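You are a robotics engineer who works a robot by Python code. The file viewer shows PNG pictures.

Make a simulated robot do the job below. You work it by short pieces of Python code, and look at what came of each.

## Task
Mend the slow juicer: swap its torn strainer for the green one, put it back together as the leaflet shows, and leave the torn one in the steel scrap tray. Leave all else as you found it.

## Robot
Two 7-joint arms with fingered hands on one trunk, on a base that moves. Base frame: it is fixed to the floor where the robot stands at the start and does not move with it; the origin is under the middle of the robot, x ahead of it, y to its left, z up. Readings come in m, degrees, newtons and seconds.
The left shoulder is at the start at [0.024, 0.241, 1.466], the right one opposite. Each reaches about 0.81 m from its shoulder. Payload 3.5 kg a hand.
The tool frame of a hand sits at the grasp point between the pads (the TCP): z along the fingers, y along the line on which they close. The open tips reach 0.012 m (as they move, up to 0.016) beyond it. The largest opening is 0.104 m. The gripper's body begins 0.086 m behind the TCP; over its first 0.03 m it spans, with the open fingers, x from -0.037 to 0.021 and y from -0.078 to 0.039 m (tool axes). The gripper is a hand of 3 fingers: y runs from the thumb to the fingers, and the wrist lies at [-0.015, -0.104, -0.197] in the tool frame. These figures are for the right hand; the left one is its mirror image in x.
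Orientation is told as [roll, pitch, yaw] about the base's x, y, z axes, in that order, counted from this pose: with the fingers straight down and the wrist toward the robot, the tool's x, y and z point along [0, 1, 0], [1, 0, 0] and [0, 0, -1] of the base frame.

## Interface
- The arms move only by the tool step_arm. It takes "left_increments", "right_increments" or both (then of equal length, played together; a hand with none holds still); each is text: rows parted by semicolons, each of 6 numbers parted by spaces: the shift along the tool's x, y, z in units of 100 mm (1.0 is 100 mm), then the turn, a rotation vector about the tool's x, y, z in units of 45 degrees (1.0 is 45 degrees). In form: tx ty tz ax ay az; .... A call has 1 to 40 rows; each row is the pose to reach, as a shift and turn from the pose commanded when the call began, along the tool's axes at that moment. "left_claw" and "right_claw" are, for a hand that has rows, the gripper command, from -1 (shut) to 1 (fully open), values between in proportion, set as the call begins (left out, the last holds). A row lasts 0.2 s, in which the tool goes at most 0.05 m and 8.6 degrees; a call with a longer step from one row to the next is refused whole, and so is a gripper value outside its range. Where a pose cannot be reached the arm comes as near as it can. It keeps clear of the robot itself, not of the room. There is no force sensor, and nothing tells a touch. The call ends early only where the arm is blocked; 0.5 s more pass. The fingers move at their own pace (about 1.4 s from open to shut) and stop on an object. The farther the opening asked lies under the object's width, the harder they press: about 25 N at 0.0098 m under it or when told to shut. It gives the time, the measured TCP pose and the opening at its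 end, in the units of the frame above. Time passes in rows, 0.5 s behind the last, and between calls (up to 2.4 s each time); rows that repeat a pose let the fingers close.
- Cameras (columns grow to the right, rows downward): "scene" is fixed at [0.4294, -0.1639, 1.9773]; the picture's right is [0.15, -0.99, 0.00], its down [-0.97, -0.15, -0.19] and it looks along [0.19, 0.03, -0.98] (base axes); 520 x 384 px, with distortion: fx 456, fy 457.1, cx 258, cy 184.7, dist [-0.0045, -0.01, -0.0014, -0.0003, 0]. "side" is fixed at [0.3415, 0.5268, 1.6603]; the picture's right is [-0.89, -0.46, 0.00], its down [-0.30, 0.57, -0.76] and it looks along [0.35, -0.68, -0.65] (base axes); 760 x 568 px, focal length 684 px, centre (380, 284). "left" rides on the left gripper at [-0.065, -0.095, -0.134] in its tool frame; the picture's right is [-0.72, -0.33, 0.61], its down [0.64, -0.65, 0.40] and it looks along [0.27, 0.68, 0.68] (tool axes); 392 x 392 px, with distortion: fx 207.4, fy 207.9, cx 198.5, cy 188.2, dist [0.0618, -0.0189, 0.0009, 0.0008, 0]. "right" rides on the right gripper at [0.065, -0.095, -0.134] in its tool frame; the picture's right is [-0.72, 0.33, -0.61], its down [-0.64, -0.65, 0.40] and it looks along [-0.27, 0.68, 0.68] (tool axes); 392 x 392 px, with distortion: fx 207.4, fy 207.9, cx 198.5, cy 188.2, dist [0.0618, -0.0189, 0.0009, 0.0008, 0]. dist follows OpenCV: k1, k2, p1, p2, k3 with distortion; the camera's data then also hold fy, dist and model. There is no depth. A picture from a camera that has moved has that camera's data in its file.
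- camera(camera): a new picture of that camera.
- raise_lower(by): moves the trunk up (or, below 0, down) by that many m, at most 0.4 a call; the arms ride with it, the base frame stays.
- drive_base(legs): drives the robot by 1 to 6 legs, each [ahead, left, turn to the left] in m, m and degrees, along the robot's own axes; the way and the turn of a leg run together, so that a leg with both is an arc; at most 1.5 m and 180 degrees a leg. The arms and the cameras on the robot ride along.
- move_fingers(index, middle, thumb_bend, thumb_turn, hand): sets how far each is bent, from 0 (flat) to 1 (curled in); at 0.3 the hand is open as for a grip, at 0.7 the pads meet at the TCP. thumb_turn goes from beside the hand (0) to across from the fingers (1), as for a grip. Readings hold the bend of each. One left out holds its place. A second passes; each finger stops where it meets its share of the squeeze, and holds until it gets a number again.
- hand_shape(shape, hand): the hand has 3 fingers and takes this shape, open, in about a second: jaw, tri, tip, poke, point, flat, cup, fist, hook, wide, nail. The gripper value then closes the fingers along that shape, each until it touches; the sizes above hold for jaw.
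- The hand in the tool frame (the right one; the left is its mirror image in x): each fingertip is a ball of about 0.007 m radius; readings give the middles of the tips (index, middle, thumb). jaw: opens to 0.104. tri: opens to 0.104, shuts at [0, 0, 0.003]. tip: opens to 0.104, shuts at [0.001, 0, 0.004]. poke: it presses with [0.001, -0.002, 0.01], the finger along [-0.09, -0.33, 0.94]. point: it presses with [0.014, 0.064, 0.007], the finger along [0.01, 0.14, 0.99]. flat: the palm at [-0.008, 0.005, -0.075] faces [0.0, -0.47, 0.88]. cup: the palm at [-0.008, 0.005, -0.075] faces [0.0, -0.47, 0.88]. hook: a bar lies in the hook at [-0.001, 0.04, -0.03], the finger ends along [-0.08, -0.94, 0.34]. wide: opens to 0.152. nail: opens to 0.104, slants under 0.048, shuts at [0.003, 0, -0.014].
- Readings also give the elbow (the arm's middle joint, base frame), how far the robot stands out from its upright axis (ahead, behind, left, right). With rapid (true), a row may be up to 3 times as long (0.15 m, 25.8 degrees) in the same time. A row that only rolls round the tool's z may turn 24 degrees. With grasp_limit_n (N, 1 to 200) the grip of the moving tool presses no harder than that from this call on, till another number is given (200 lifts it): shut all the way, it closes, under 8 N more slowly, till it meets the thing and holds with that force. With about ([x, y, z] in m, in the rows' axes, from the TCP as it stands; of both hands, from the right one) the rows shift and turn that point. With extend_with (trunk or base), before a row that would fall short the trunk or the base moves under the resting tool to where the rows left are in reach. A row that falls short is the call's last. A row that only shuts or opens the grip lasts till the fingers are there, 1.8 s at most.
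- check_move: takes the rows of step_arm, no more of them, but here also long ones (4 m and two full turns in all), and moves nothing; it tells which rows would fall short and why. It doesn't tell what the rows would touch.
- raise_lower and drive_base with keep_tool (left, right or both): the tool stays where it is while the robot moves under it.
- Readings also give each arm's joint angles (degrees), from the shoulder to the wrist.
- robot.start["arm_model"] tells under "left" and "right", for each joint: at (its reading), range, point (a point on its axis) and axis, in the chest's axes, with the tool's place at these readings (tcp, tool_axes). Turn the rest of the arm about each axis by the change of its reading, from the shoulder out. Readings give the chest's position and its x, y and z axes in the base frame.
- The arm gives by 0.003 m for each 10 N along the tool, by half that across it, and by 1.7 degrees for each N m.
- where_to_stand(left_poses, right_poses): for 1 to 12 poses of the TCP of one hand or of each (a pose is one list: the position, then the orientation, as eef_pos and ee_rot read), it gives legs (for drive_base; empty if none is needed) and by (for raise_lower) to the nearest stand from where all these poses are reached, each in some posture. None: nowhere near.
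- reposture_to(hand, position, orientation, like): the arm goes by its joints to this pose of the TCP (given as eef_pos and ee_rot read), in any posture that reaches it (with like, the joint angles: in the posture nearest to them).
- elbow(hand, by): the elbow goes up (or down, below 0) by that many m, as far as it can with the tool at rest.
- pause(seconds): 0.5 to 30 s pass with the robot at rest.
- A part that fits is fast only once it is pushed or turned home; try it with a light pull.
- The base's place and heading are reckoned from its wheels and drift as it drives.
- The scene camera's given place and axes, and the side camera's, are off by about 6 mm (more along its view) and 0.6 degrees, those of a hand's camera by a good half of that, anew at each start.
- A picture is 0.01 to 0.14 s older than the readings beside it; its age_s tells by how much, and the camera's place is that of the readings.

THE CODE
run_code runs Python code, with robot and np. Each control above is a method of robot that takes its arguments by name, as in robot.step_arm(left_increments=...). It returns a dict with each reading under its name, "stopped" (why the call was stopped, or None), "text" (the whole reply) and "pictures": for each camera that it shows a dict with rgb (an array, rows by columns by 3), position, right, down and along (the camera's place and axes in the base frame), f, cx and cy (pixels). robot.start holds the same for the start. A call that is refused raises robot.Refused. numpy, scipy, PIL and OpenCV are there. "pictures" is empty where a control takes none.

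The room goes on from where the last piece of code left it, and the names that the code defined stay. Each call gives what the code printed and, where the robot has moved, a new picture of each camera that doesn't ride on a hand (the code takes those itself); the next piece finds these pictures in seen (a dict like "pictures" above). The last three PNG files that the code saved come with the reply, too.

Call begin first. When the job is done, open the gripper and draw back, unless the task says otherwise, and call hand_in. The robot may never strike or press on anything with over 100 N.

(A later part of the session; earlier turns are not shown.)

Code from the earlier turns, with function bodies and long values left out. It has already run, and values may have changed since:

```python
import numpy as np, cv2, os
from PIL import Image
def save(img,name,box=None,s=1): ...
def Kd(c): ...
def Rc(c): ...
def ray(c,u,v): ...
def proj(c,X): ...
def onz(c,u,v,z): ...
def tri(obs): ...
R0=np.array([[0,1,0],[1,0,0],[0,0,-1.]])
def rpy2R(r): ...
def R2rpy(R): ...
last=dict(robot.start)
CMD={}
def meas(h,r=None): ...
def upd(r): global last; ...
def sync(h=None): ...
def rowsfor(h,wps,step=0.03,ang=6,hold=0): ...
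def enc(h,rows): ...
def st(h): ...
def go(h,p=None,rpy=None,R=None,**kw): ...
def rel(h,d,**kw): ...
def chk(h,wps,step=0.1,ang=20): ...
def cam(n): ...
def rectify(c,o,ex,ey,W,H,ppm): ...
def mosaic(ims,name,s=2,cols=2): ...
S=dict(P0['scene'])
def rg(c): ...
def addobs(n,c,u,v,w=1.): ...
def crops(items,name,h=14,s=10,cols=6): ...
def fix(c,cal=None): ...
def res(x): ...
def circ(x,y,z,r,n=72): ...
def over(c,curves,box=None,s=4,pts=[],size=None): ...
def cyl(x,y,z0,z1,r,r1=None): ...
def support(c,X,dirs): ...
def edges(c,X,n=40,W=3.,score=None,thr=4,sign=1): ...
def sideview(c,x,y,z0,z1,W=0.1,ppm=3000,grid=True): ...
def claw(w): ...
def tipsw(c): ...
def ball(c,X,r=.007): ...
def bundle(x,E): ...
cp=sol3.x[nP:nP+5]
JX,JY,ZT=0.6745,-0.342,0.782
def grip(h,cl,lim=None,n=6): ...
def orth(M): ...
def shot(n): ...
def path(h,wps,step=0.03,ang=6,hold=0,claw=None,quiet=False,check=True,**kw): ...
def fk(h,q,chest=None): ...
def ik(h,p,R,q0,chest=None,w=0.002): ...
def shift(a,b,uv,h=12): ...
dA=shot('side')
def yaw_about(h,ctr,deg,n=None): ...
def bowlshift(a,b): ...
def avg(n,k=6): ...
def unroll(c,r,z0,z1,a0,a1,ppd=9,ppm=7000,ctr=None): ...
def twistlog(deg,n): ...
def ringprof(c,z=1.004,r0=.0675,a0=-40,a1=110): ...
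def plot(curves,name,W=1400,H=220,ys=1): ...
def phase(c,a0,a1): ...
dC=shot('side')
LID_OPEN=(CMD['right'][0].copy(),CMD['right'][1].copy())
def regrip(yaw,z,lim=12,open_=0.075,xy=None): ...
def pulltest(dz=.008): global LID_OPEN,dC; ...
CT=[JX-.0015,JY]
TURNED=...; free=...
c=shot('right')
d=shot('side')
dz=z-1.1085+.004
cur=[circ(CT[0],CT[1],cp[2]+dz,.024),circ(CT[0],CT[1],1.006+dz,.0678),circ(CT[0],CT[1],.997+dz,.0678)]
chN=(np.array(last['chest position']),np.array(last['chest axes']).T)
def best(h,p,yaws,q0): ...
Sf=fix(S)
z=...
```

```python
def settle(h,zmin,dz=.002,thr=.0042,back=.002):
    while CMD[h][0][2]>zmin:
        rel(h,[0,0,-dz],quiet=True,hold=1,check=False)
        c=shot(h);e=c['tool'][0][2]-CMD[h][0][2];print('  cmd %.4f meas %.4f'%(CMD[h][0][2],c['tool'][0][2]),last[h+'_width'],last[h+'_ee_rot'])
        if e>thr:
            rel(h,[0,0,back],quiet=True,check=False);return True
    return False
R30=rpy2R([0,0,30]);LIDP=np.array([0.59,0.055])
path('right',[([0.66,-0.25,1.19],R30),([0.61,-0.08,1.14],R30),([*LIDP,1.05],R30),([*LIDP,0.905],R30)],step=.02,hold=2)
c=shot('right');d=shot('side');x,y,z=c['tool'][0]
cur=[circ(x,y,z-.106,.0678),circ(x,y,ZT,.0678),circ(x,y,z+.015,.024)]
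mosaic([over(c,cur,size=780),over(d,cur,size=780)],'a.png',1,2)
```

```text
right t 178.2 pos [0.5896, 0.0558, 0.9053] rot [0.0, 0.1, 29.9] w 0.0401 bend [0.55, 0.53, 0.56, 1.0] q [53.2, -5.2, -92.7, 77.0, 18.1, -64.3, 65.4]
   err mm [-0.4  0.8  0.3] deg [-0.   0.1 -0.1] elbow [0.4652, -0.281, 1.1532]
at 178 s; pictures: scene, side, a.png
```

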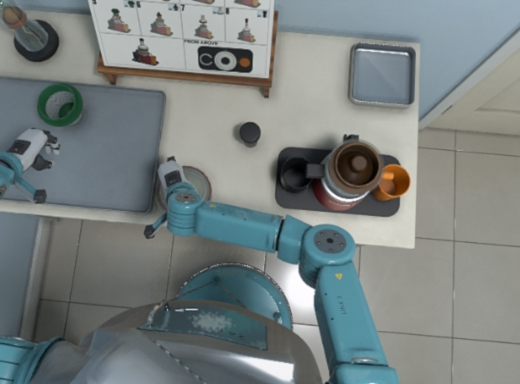

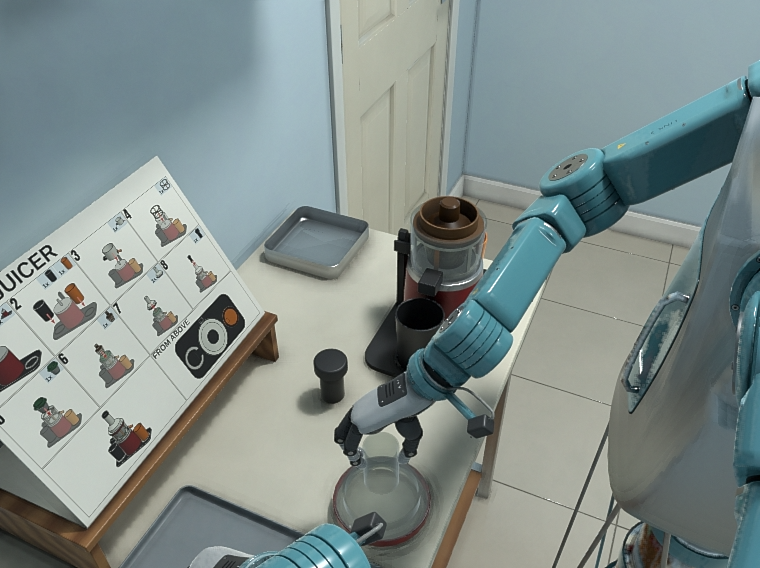

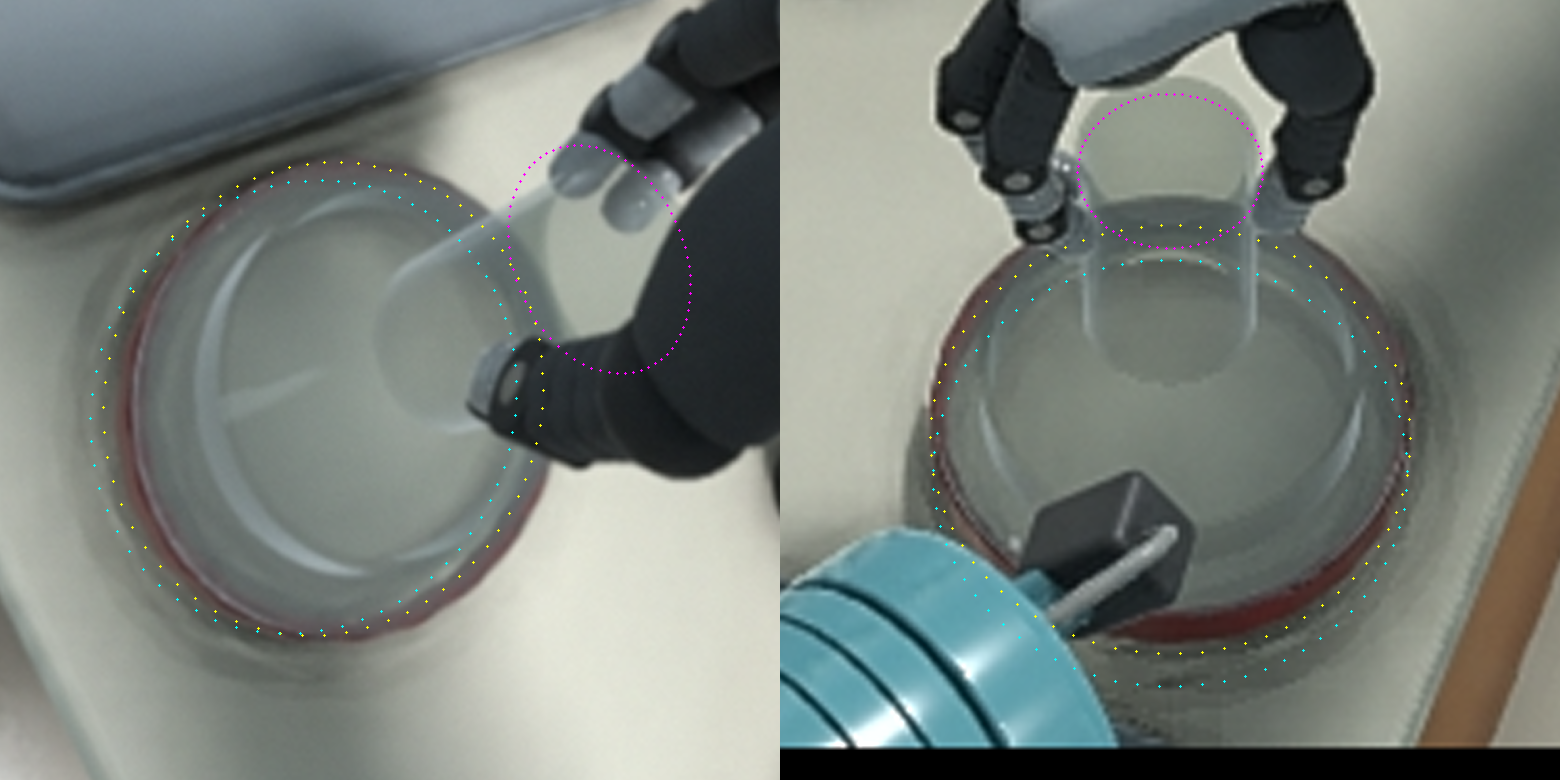

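```python
go('right',[*LIDP,0.894],step=.005,quiet=True)
ok=settle('right',0.879);print(ok)
c=shot('right');d=shot('side');x,y,z=c['tool'][0]
cur=[circ(x,y,ZT+.002,.0678),circ(x,y,ZT+.123,.024)]
mosaic([over(c,cur,size=780),over(d,cur,size=780)],'a.png',1,2)
```

```text
cmd 0.8920 meas 0.8922 0.0401 [0.0, 0.1, 29.9]
  cmd 0.8900 meas 0.8915 0.0401 [0.0, 0.1, 29.9]
  cmd 0.8880 meas 0.8904 0.0401 [0.0, 0.0, 29.9]
  cmd 0.8860 meas 0.8896 0.0416 [-0.1, -0.1, 30.0]
  cmd 0.8840 meas 0.8888 0.0417 [-0.1, -0.2, 29.9]
True
at 183 s; pictures: scene, side, a.png
```

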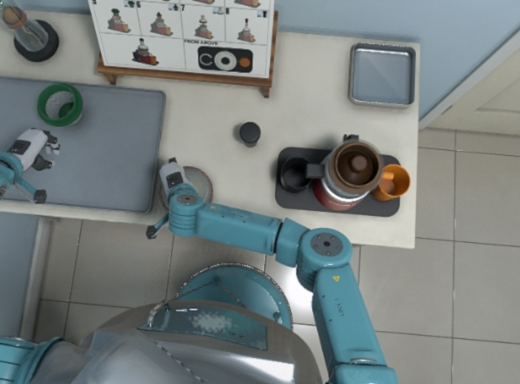

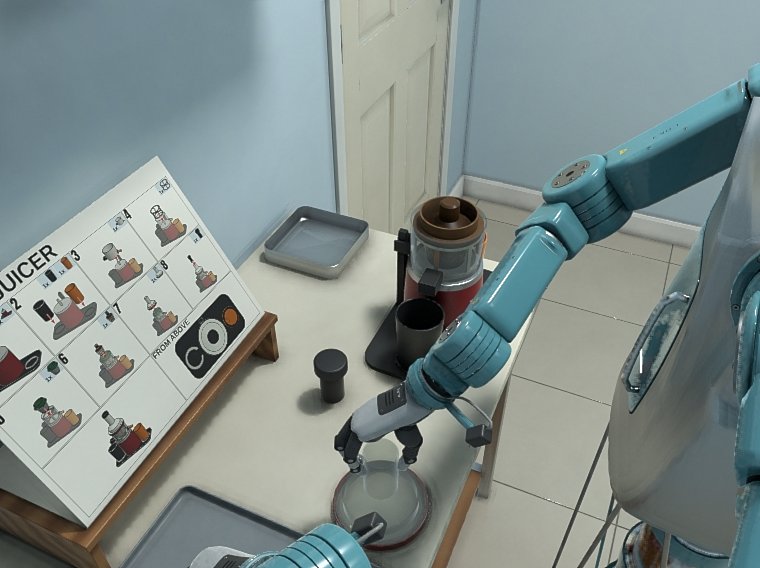

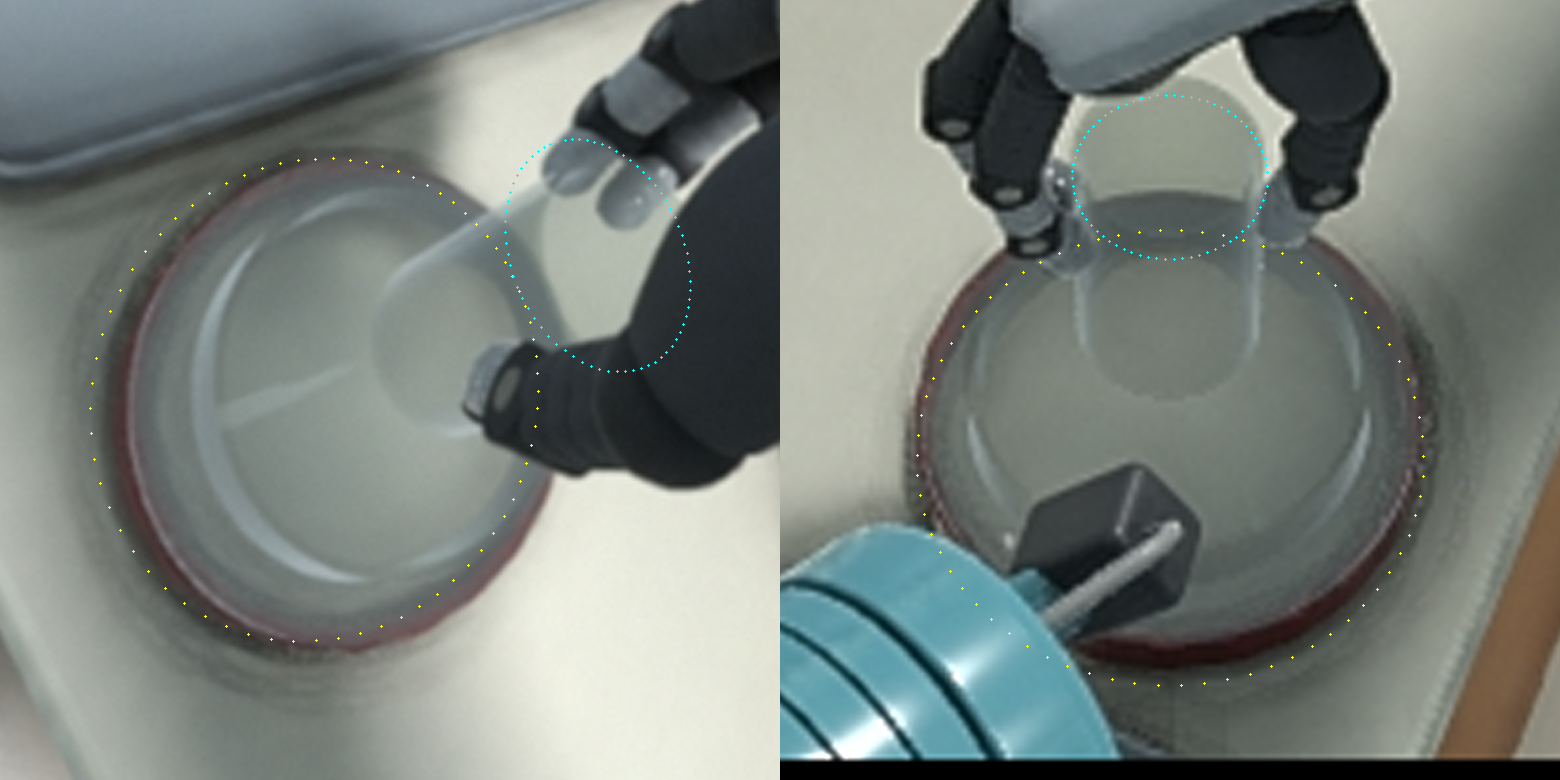

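```python
LID_PARK=(CMD['right'][0].copy(),CMD['right'][1].copy())
grip('right',claw(0.078),n=5)
rel('right',[0,0,.05],step=.012,quiet=True,hold=2)
cLid=shot('right')
path('right',[([*LIDP,1.05],R30),([0.62,-0.2,1.11],rpy2R([0,0,15])),([0.63,-0.40,1.10],R0)],hold=2,quiet=True)
A1=shot('right');dL=avg('side',3);sL=avg('scene',3)
go('right',[CT[0],CT[1]+.0015,1.085],hold=2)
A2=shot('right')
cur=[circ(*CT,1.018,.047),circ(*CT,1.036,.016),circ(*CT,1.003,.062)]
mosaic([over(k,cur,size=700) for k in (A1,A2,dL,sL)],'a.png',1,2)
```

```text
right t 185.2 pos [0.5908, 0.0552, 0.8882] rot [0.0, 0.1, 29.9] w 0.0748 bend [0.4, 0.4, 0.42, 0.99] q [51.5, -6.0, -93.3, 73.4, 16.6, -61.4, 65.3]
   err mm [0.8 0.2 2.2] deg [-0.   0.1 -0.1] elbow [0.4568, -0.2775, 1.1493]
   tips [[0.0058, 0.0458, 0.0043], [-0.0114, 0.0455, 0.0036], [0.0003, -0.0475, 0.0033]]
right t 192.5 pos [0.6717, -0.341, 1.0868] rot [0.0, 0.0, 0.2] w 0.0748 bend [0.4, 0.4, 0.42, 0.99] q [61.7, 57.2, -65.5, 119.7, 43.4, -76.6, 60.0]
   err mm [-1.3 -0.5  1.8] deg [0.  0.  0.2] elbow [0.4018, -0.5758, 1.2623]
at 193 s; pictures: scene, side, a.png
```

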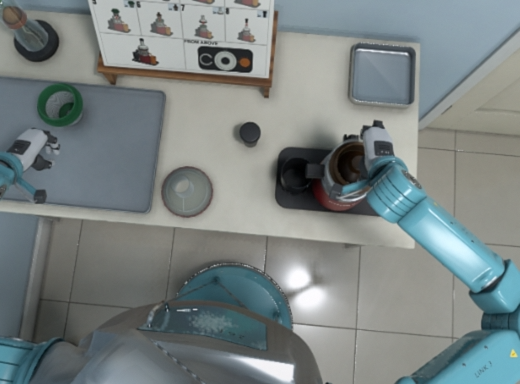

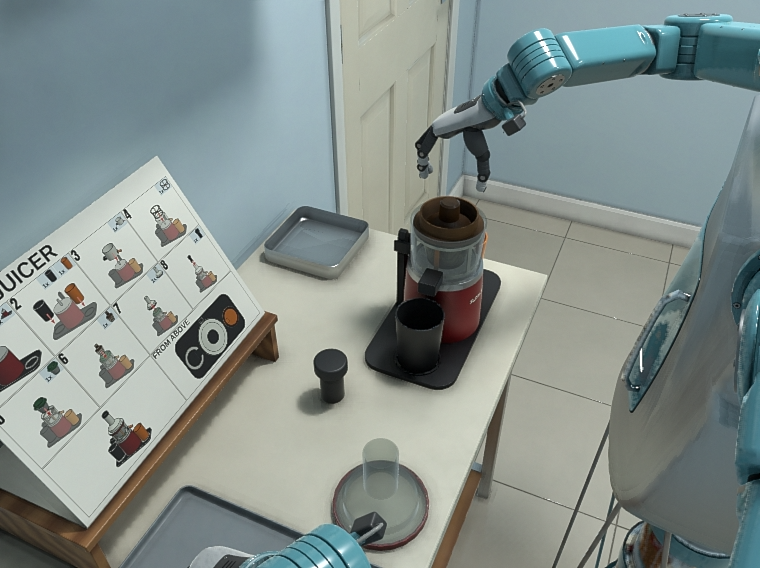

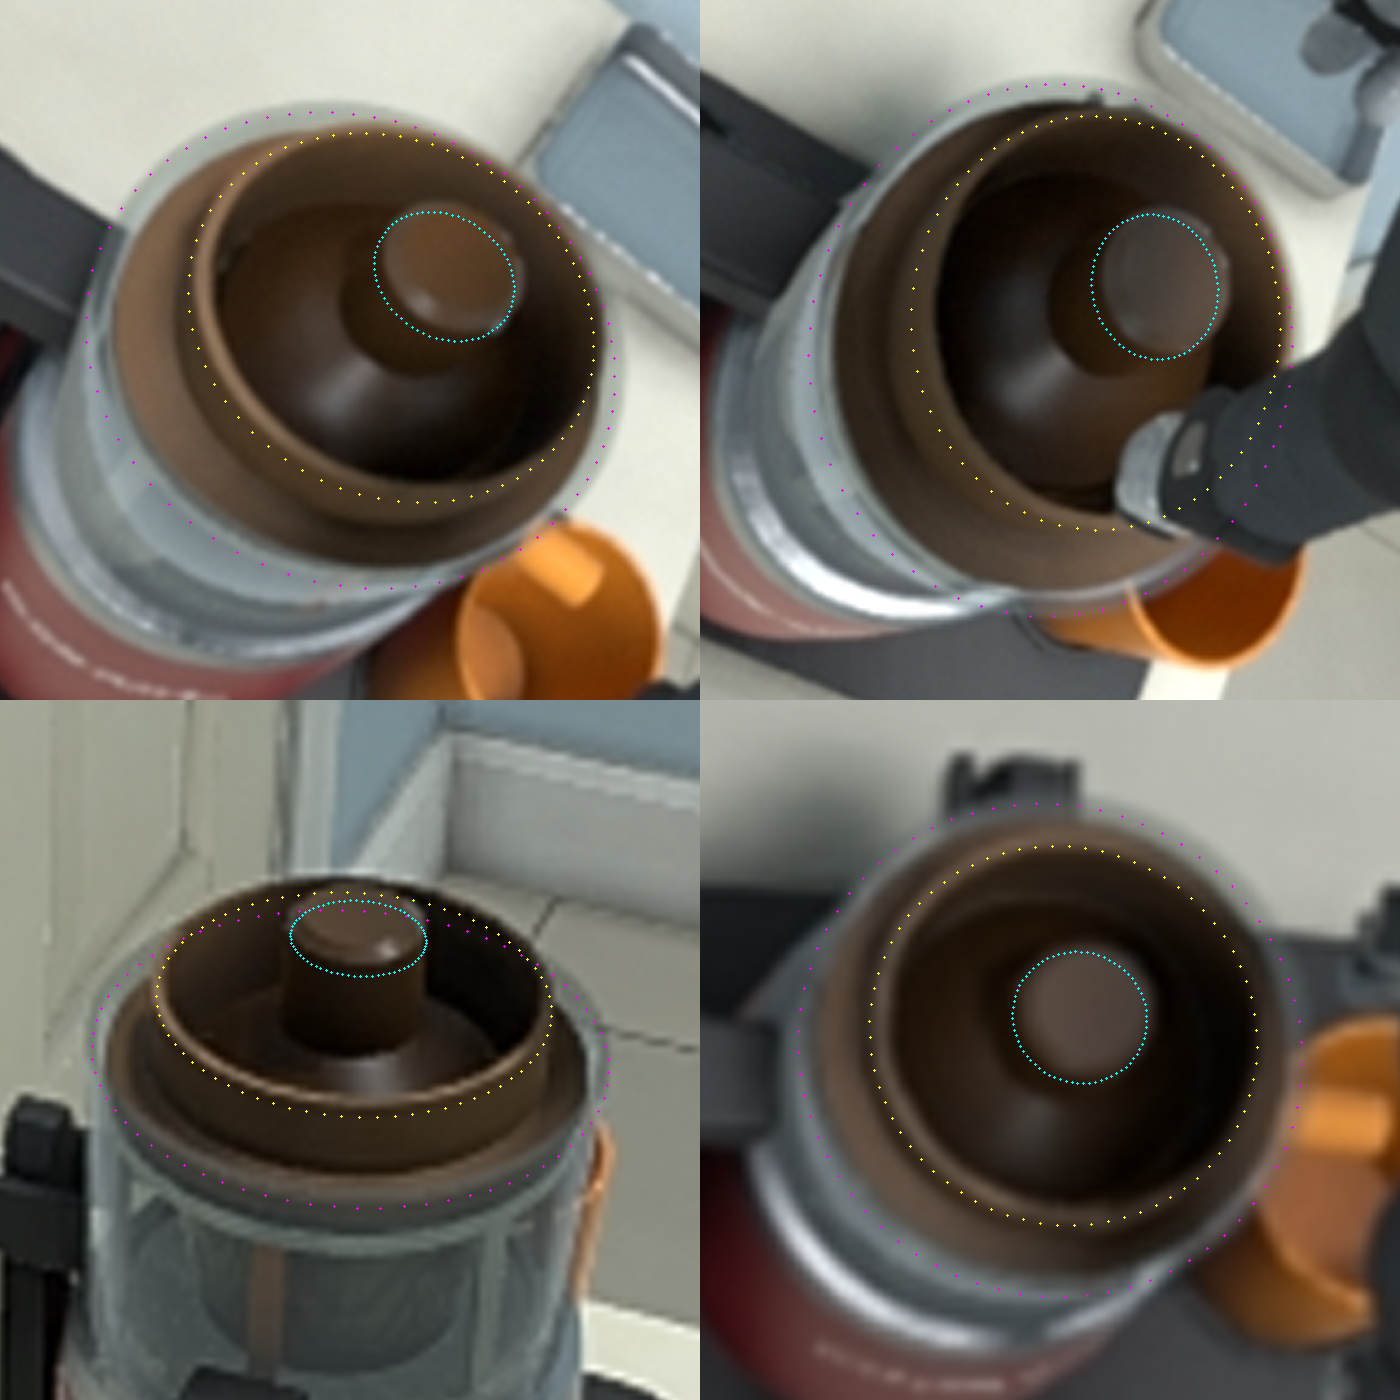

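```python
JX,JY=0.6745,-0.342
cur=[circ(JX,JY,1.0225,.0468),circ(JX,JY,1.039,.016),circ(JX,JY,1.006,.0635),circ(JX,JY,1.012,.016)]
mosaic([over(k,cur,size=700) for k in (A1,A2,dL,sL)],'a.png',1,2)
REF_IN={'A1':A1,'A2':A2,'side':dL,'scene':sL}
go('right',[JX,JY+.0018,1.06],claw=claw(.054),hold=3,quiet=True)
go('right',[JX,JY+.0018,1.030],step=.008,hold=2)
c=shot('right');d=shot('side');T=tipsw(c);print(T)
mosaic([over(k,cur[:2]+[ball(k,t) for t in T],size=780) for k in (c,d)],'b.png',1,2)
```

```text
right t 195.0 pos [0.6754, -0.3403, 1.0312] rot [0.0, 0.0, 0.2] w 0.0532 bend [0.49, 0.5, 0.5, 1.0] q [57.0, 56.0, -69.9, 115.8, 36.3, -69.8, 62.3]
   err mm [ 0.9 -0.1  1.2] deg [0.  0.  0.2] elbow [0.3916, -0.5713, 1.2444]
[[ 0.7098 -0.3342  1.0265]
 [ 0.7091 -0.3507  1.0271]
 [ 0.6402 -0.3402  1.0276]]
at 195 s; pictures: scene, side, a.png, b.png
```

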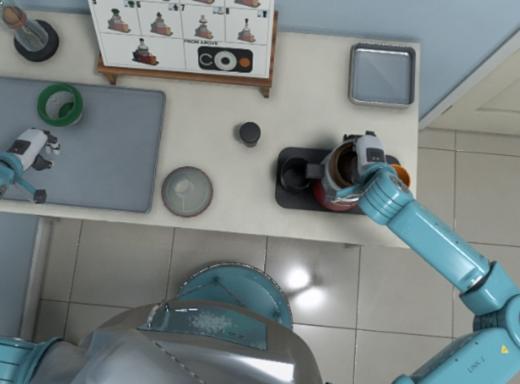

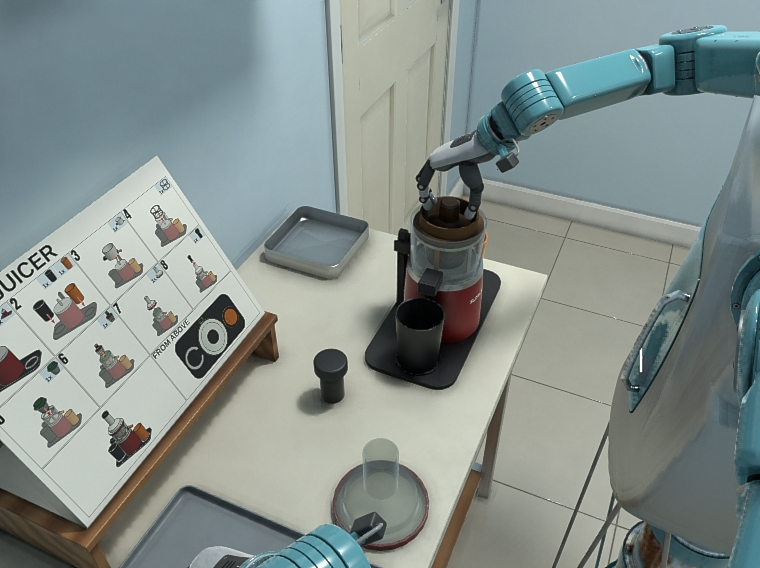

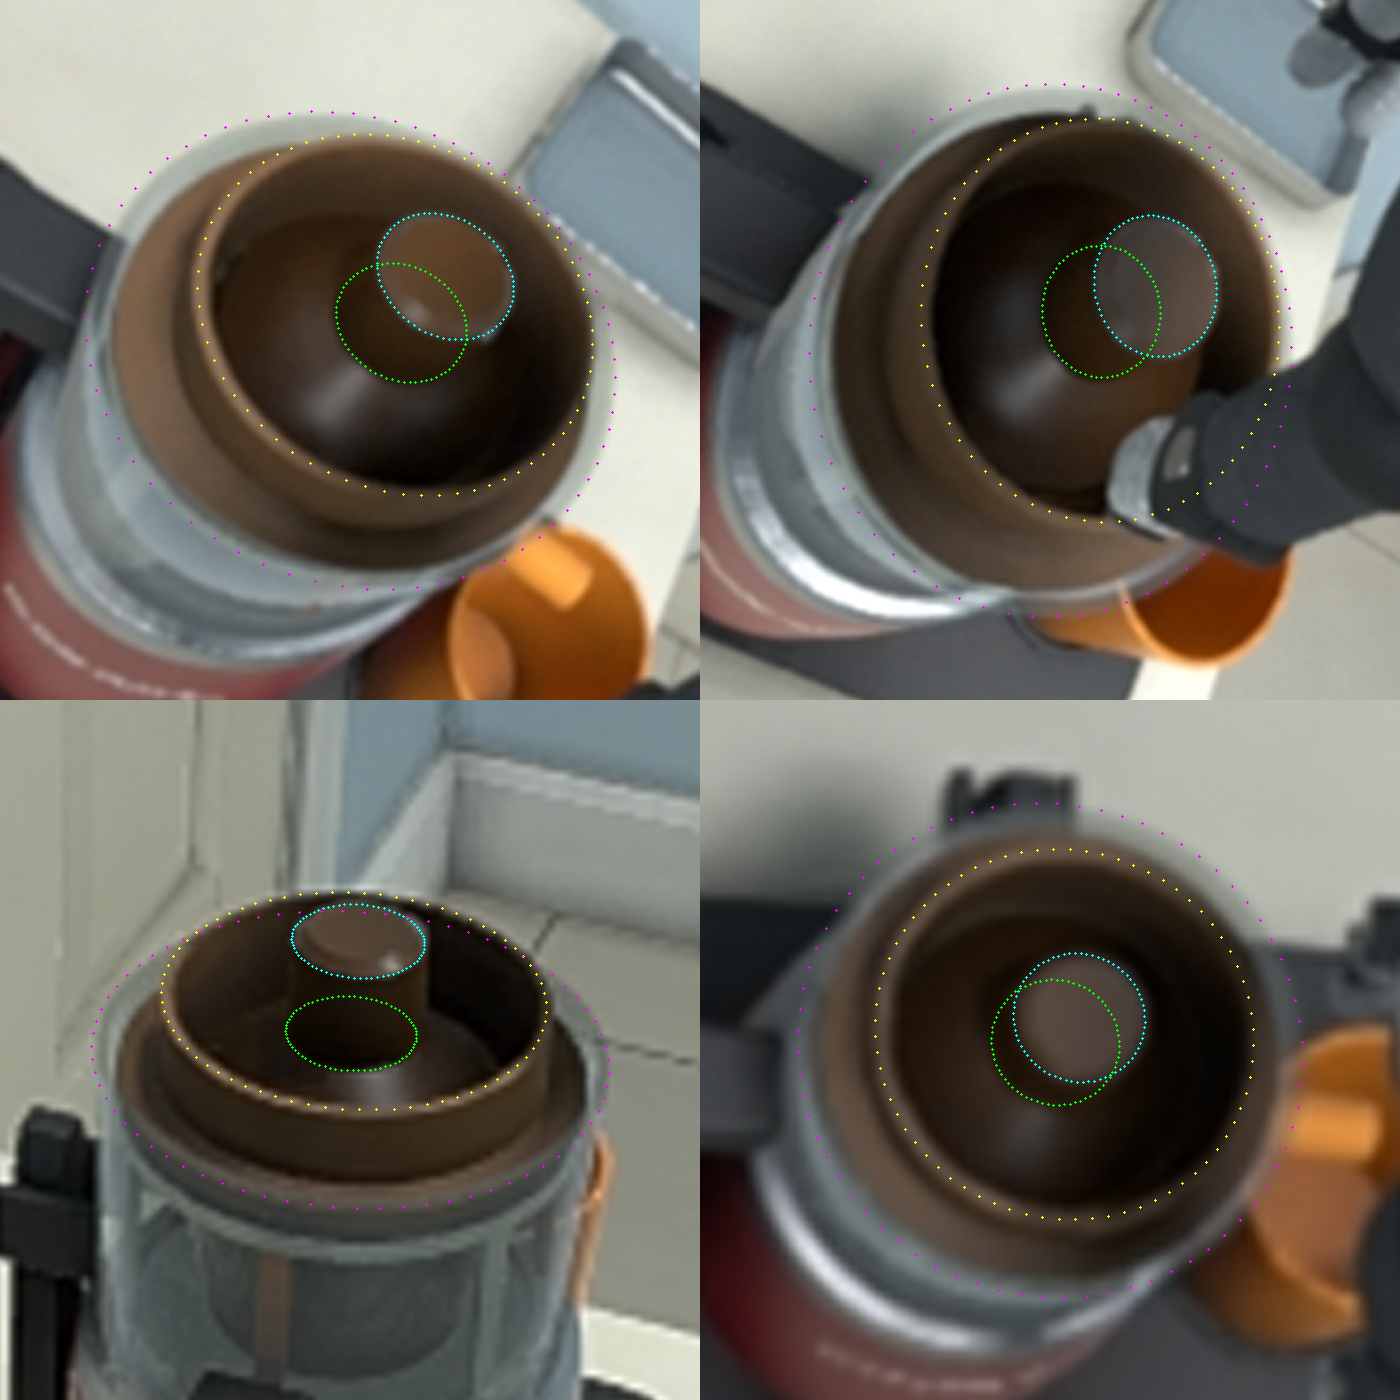

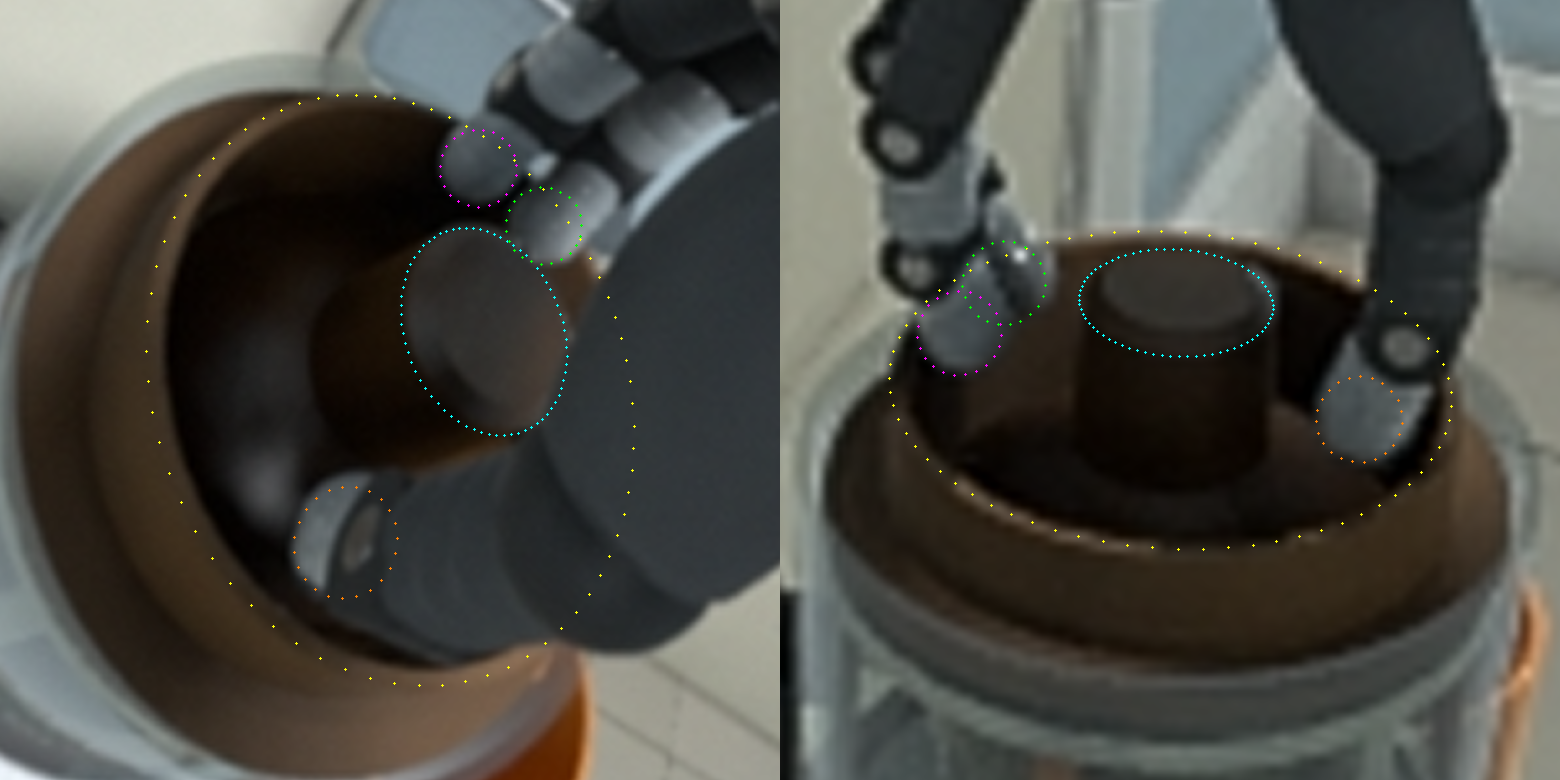

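```python
grip('right',-1,14)
AUG_IN=(CMD['right'][0].copy(),CMD['right'][1].copy());AG=shot('right');d0=shot('side');print(AG['tool'][0],tipsw(AG))
rel('right',[0,0,.010],step=.003,hold=2)
c=shot('right');d=shot('side');print(bowlshift(d0,d),shift(d0,d,(452,208),6))
mosaic([over(k,[],box=(385,170,505,320),s=6.5) for k in (d0,d)],'a.png',1,2)
```

```text
right t 198.0 pos [0.6756, -0.3402, 1.0317] rot [0.0, 0.0, 0.2] w 0.0235 bend [0.62, 0.61, 0.59, 1.0] q [57.0, 56.0, -69.9, 115.8, 36.2, -69.8, 62.3]
   err mm [1.1 0.  1.7] deg [0.  0.  0.2] elbow [0.3916, -0.5713, 1.2444]
   tips [[0.0063, 0.0164, 0.0038], [-0.0107, 0.0181, 0.004], [-0.0002, -0.0224, 0.0033]]
[ 0.6752 -0.3401  1.0315] [[ 0.6916 -0.3338  1.0277]
 [ 0.6933 -0.3508  1.0275]
 [ 0.6528 -0.3404  1.0281]]
right t 199.4 pos [0.6752, -0.3407, 1.0418] rot [0.0, 0.0, 0.2] w 0.0229 bend [0.63, 0.62, 0.59, 1.0] q [57.9, 56.4, -69.2, 116.6, 37.6, -71.0, 61.9]
   err mm [ 0.7 -0.5  1.8] deg [0.  0.  0.2] elbow [0.3973, -0.5736, 1.2464]
{'spout': array([0.02, 0.02], dtype=float32), 'fork': array([-0.01, -0.  ], dtype=float32), 'ring': array([0.01, 0.03], dtype=float32), 'text': array([-0.01,  0.02], dtype=float32), 'wiper': array([-0.05, -0.03], dtype=float32), 'plate': array([-0.  , -0.01], dtype=float32)} [ 0.8  -5.72]
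at 199 s; pictures: scene, side, a.png
```

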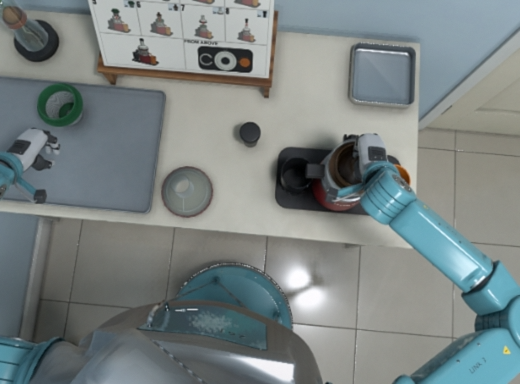

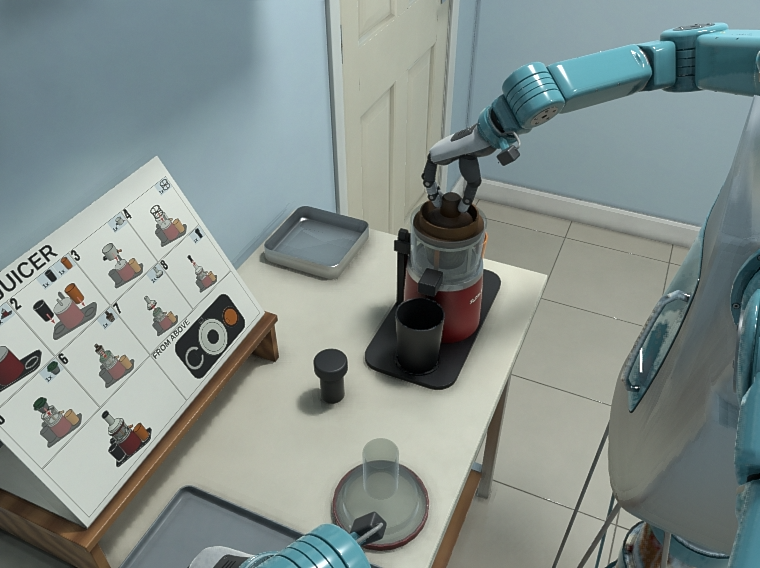

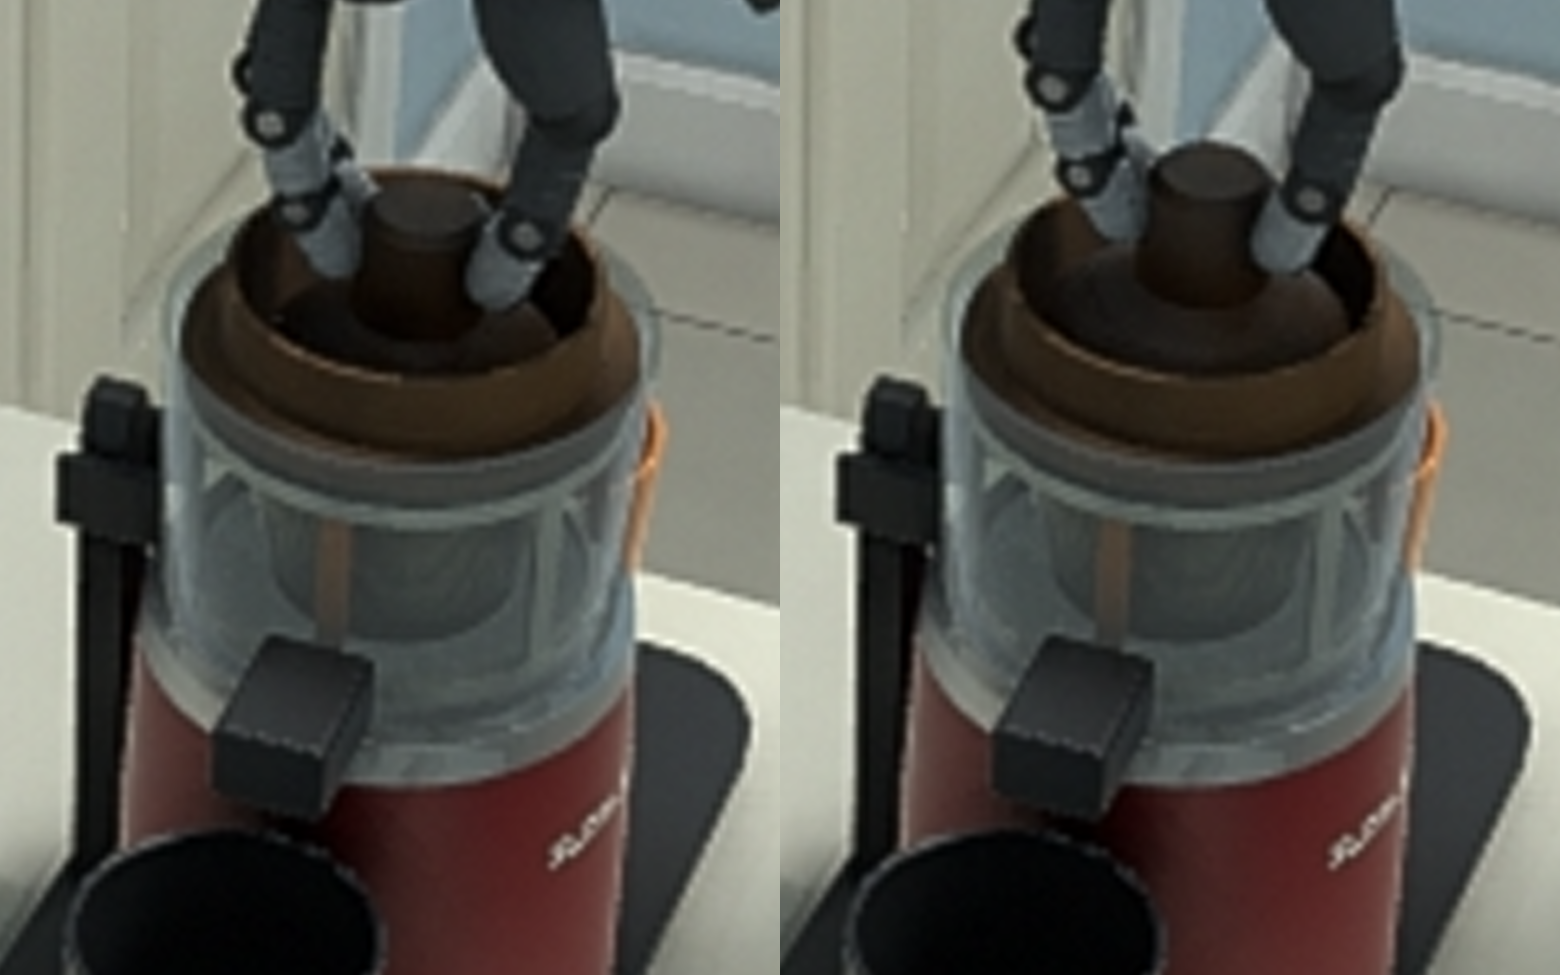

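```python
rel('right',[0,0,.105],step=.008,hold=2)
c=shot('right');d=shot('side');x,y,z=c['tool'][0];dz=z-AG['tool'][0][2];print(dz,bowlshift(d0,d))
cur=[circ(JX-.001,JY,1.039+dz,.016),circ(JX-.001,JY,1.0+dz,.038),circ(JX-.001,JY,.94+dz,.027)]
AH=(c,d)
mosaic([over(c,cur,size=780),over(d,cur,box=(385,110,525,250),size=780)],'a.png',1,2)
```

```text
right t 202.9 pos [0.676, -0.3391, 1.1458] rot [0.0, 0.1, 0.2] w 0.0227 bend [0.63, 0.62, 0.59, 1.0] q [70.3, 57.0, -63.5, 120.6, 51.9, -83.1, 58.3]
   err mm [1.5 1.1 0.8] deg [-0.   0.1  0.2] elbow [0.4103, -0.5732, 1.2842]
0.1137032626536576 {'spout': array([0.08, 0.1 ], dtype=float32), 'fork': array([ 0.01, -0.  ], dtype=float32), 'ring': array([0.04, 0.21], dtype=float32), 'text': array([-0.04,  0.05], dtype=float32), 'wiper': array([-0.03, -0.05], dtype=float32), 'plate': array([0.05, 0.01], dtype=float32)}
at 203 s; pictures: scene, side, a.png
```

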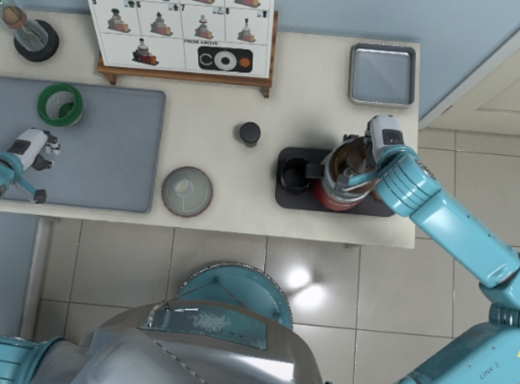

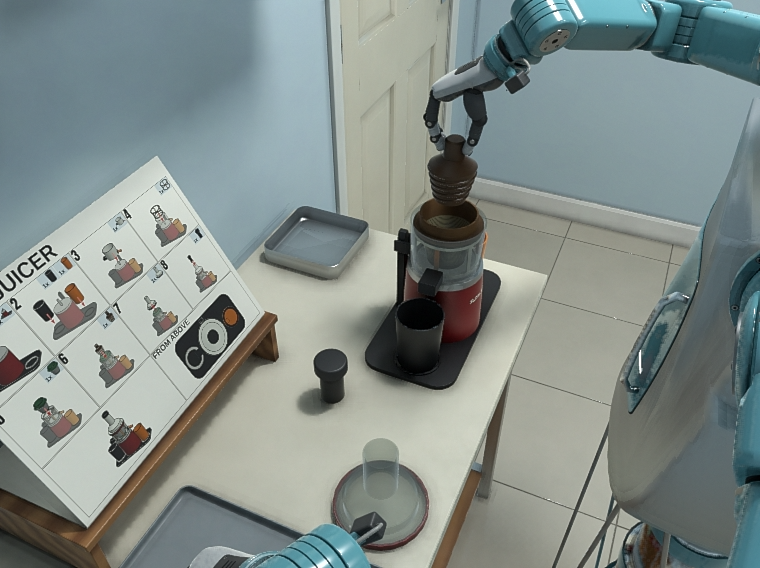

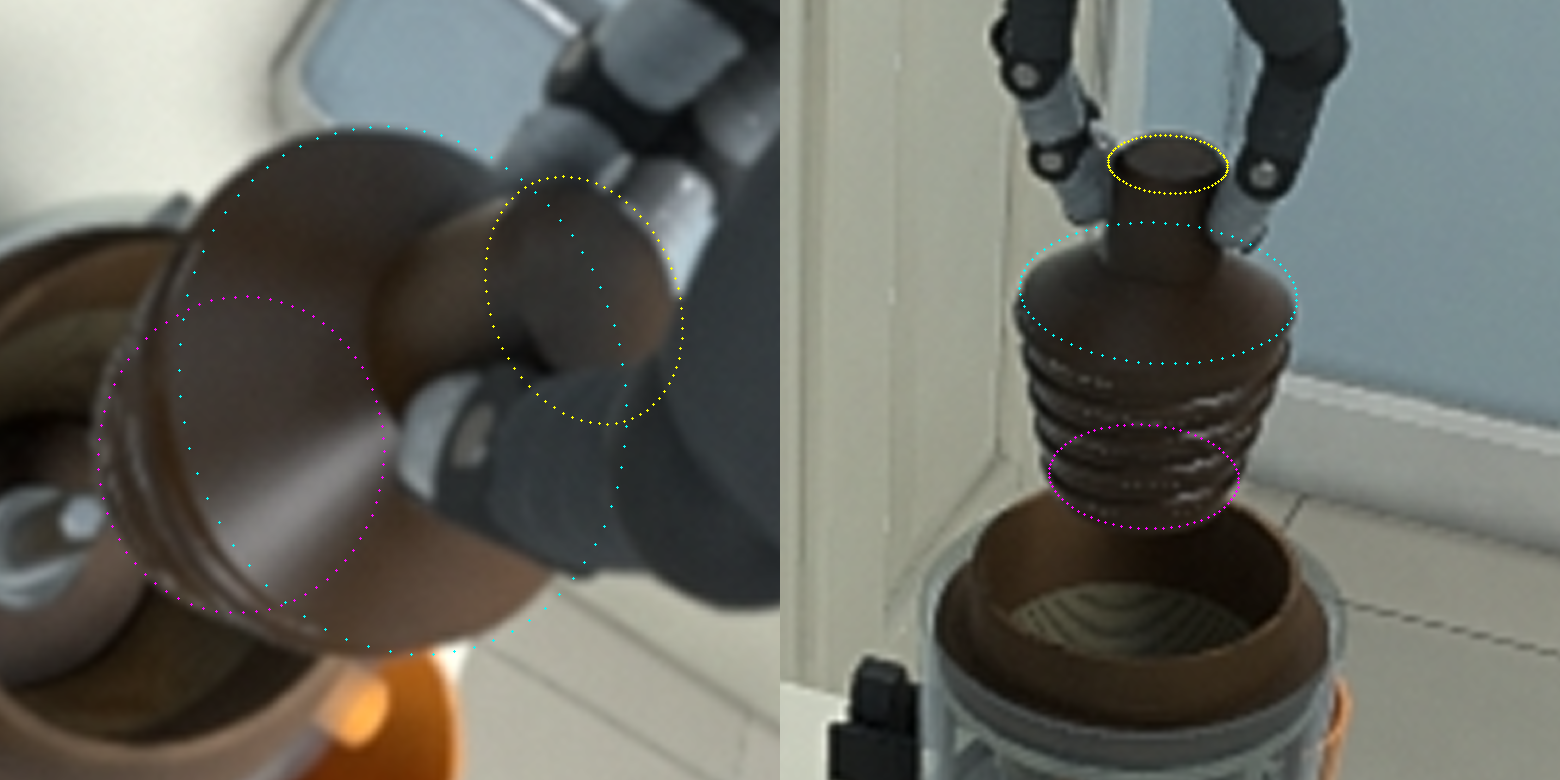

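```python
AUGP=np.array([0.59,-0.105])
path('right',[([0.64,-0.2,1.15],R0),([*AUGP,1.08],R0),([*AUGP,0.89],R0)],step=.02,hold=2)
go('right',[*AUGP,0.882],step=.004,quiet=True)
ok=settle('right',0.864);print(ok)
c=shot('right');d=shot('side');x,y,z=c['tool'][0]
cur=[circ(x-.002,y-.002,ZT+.002,.027),circ(x-.002,y-.002,ZT+.101,.016)]
mosaic([over(c,cur,size=780),over(d,cur,size=780)],'a.png',1,2)
```

```text
right t 208.4 pos [0.5893, -0.1055, 0.8906] rot [0.0, 0.0, 0.2] w 0.0227 bend [0.62, 0.62, 0.59, 1.0] q [52.0, 15.7, -96.0, 99.2, 11.0, -82.2, 94.2]
   err mm [-0.7 -0.5  0.6] deg [0.  0.  0.2] elbow [0.4585, -0.3924, 1.1501]
  cmd 0.8800 meas 0.8814 0.0227 [0.0, 0.1, 0.2]
  cmd 0.8780 meas 0.8794 0.0227 [0.0, 0.1, 0.2]
  cmd 0.8760 meas 0.8771 0.0227 [0.0, 0.0, 0.2]
  cmd 0.8740 meas 0.8756 0.0227 [0.0, 0.0, 0.2]
  cmd 0.8720 meas 0.8751 0.0228 [0.0, 0.0, 0.2]
  cmd 0.8700 meas 0.8753 0.0228 [0.1, -0.1, 0.2]
True
at 213 s; pictures: scene, side, a.png
```

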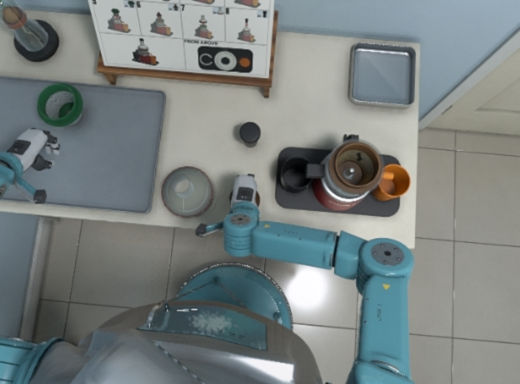

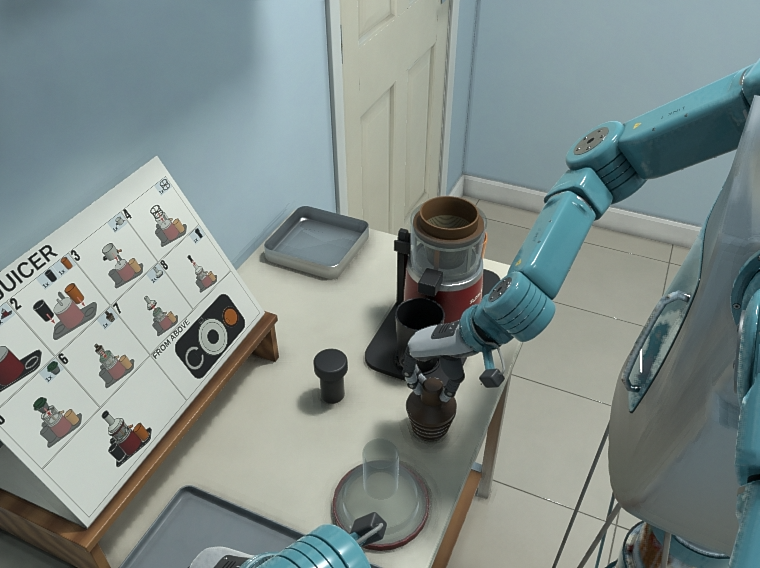

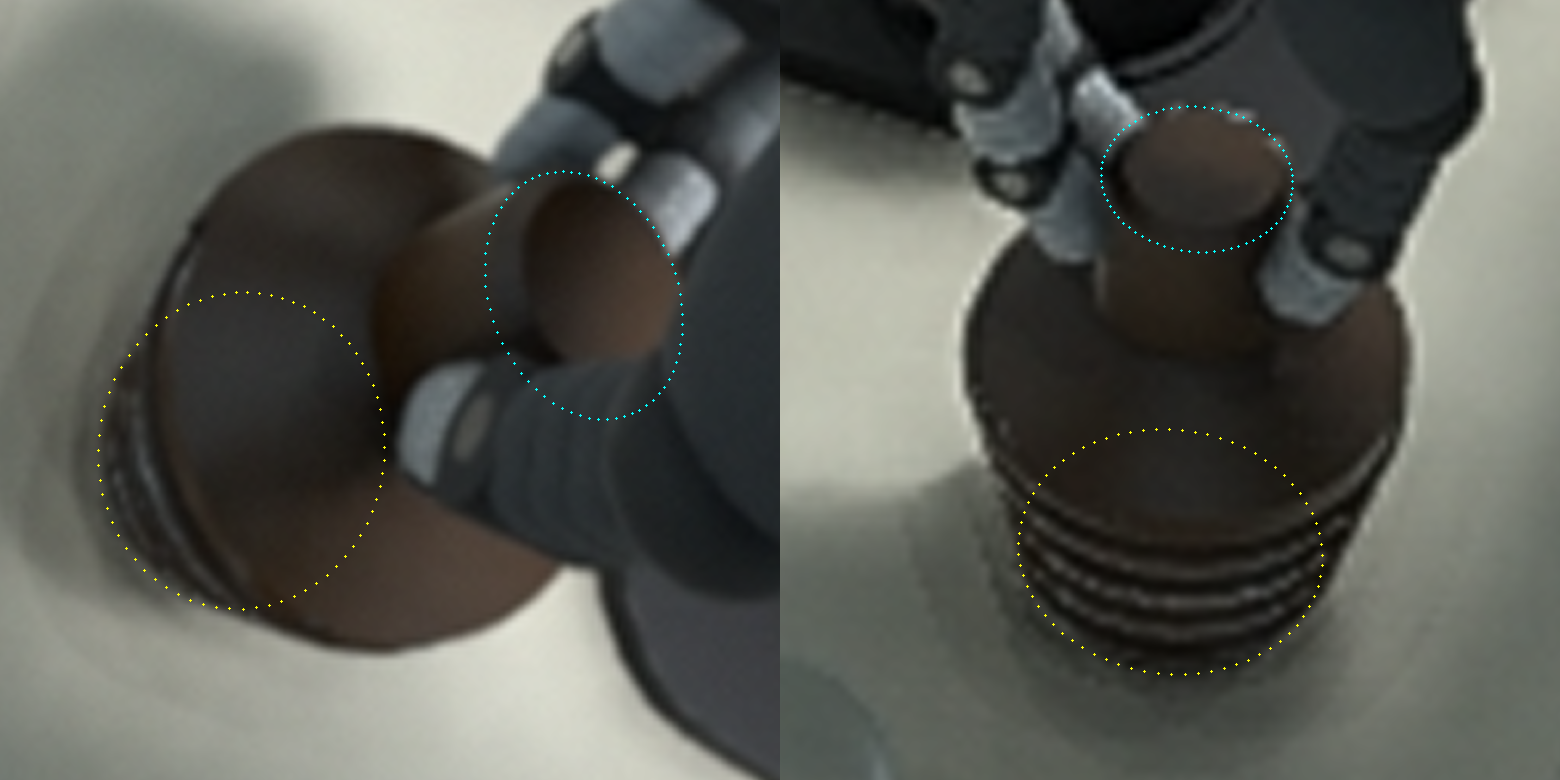

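```python
AUG_PARK=(CMD['right'][0].copy(),CMD['right'][1].copy());AUG_PM=c
grip('right',claw(0.058),n=5)
rel('right',[0,0,.05],step=.012,quiet=True,hold=2)
cAug=shot('right')
path('right',[([*AUGP,1.06],R0),([0.64,-0.25,1.09],R0),([JX,JY+.0015,1.08],R0)],hold=2,quiet=True,claw=1)
B1=shot('right')
go('right',[JX-.0005,JY+.0015,1.04],step=.01,hold=2)
c=shot('right');d=shot('side');T=tipsw(c);print(T)
cur=[circ(JX,JY,1.0225,.0468),circ(JX,JY,1.006,.0635)]
mosaic([over(k,cur+[ball(k,t) for t in T],size=780) for k in (c,d)],'b.png',1,2)
Image.fromarray(over(B1,cur[:1],size=900)).save('a.png')
```

```text
right t 215.1 pos [0.5904, -0.1049, 0.8721] rot [0.0, 0.0, 0.2] w 0.0572 bend [0.47, 0.48, 0.49, 1.0] q [51.1, 15.0, -97.5, 95.6, 9.9, -79.3, 95.3]
   err mm [0.4 0.1 0.1] deg [0.  0.  0.2] elbow [0.4551, -0.3858, 1.1476]
   tips [[0.0064, 0.0356, 0.0036], [-0.0108, 0.0366, 0.0042], [0.0006, -0.0365, 0.0026]]
right t 221.8 pos [0.6748, -0.3398, 1.0418] rot [0.0, 0.0, 0.2] w 0.0982 bend [0.33, 0.3, 0.33, 0.97] q [61.5, 56.9, -73.7, 116.4, 38.1, -69.5, 63.7]
   err mm [0.8 0.7 1.8] deg [0.  0.  0.2] elbow [0.3996, -0.5757, 1.2545]
[[ 0.7284 -0.3342  1.0373]
 [ 0.7339 -0.3514  1.037 ]
 [ 0.6164 -0.3404  1.0392]]
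at 222 s; pictures: scene, side, b.png, a.png
```

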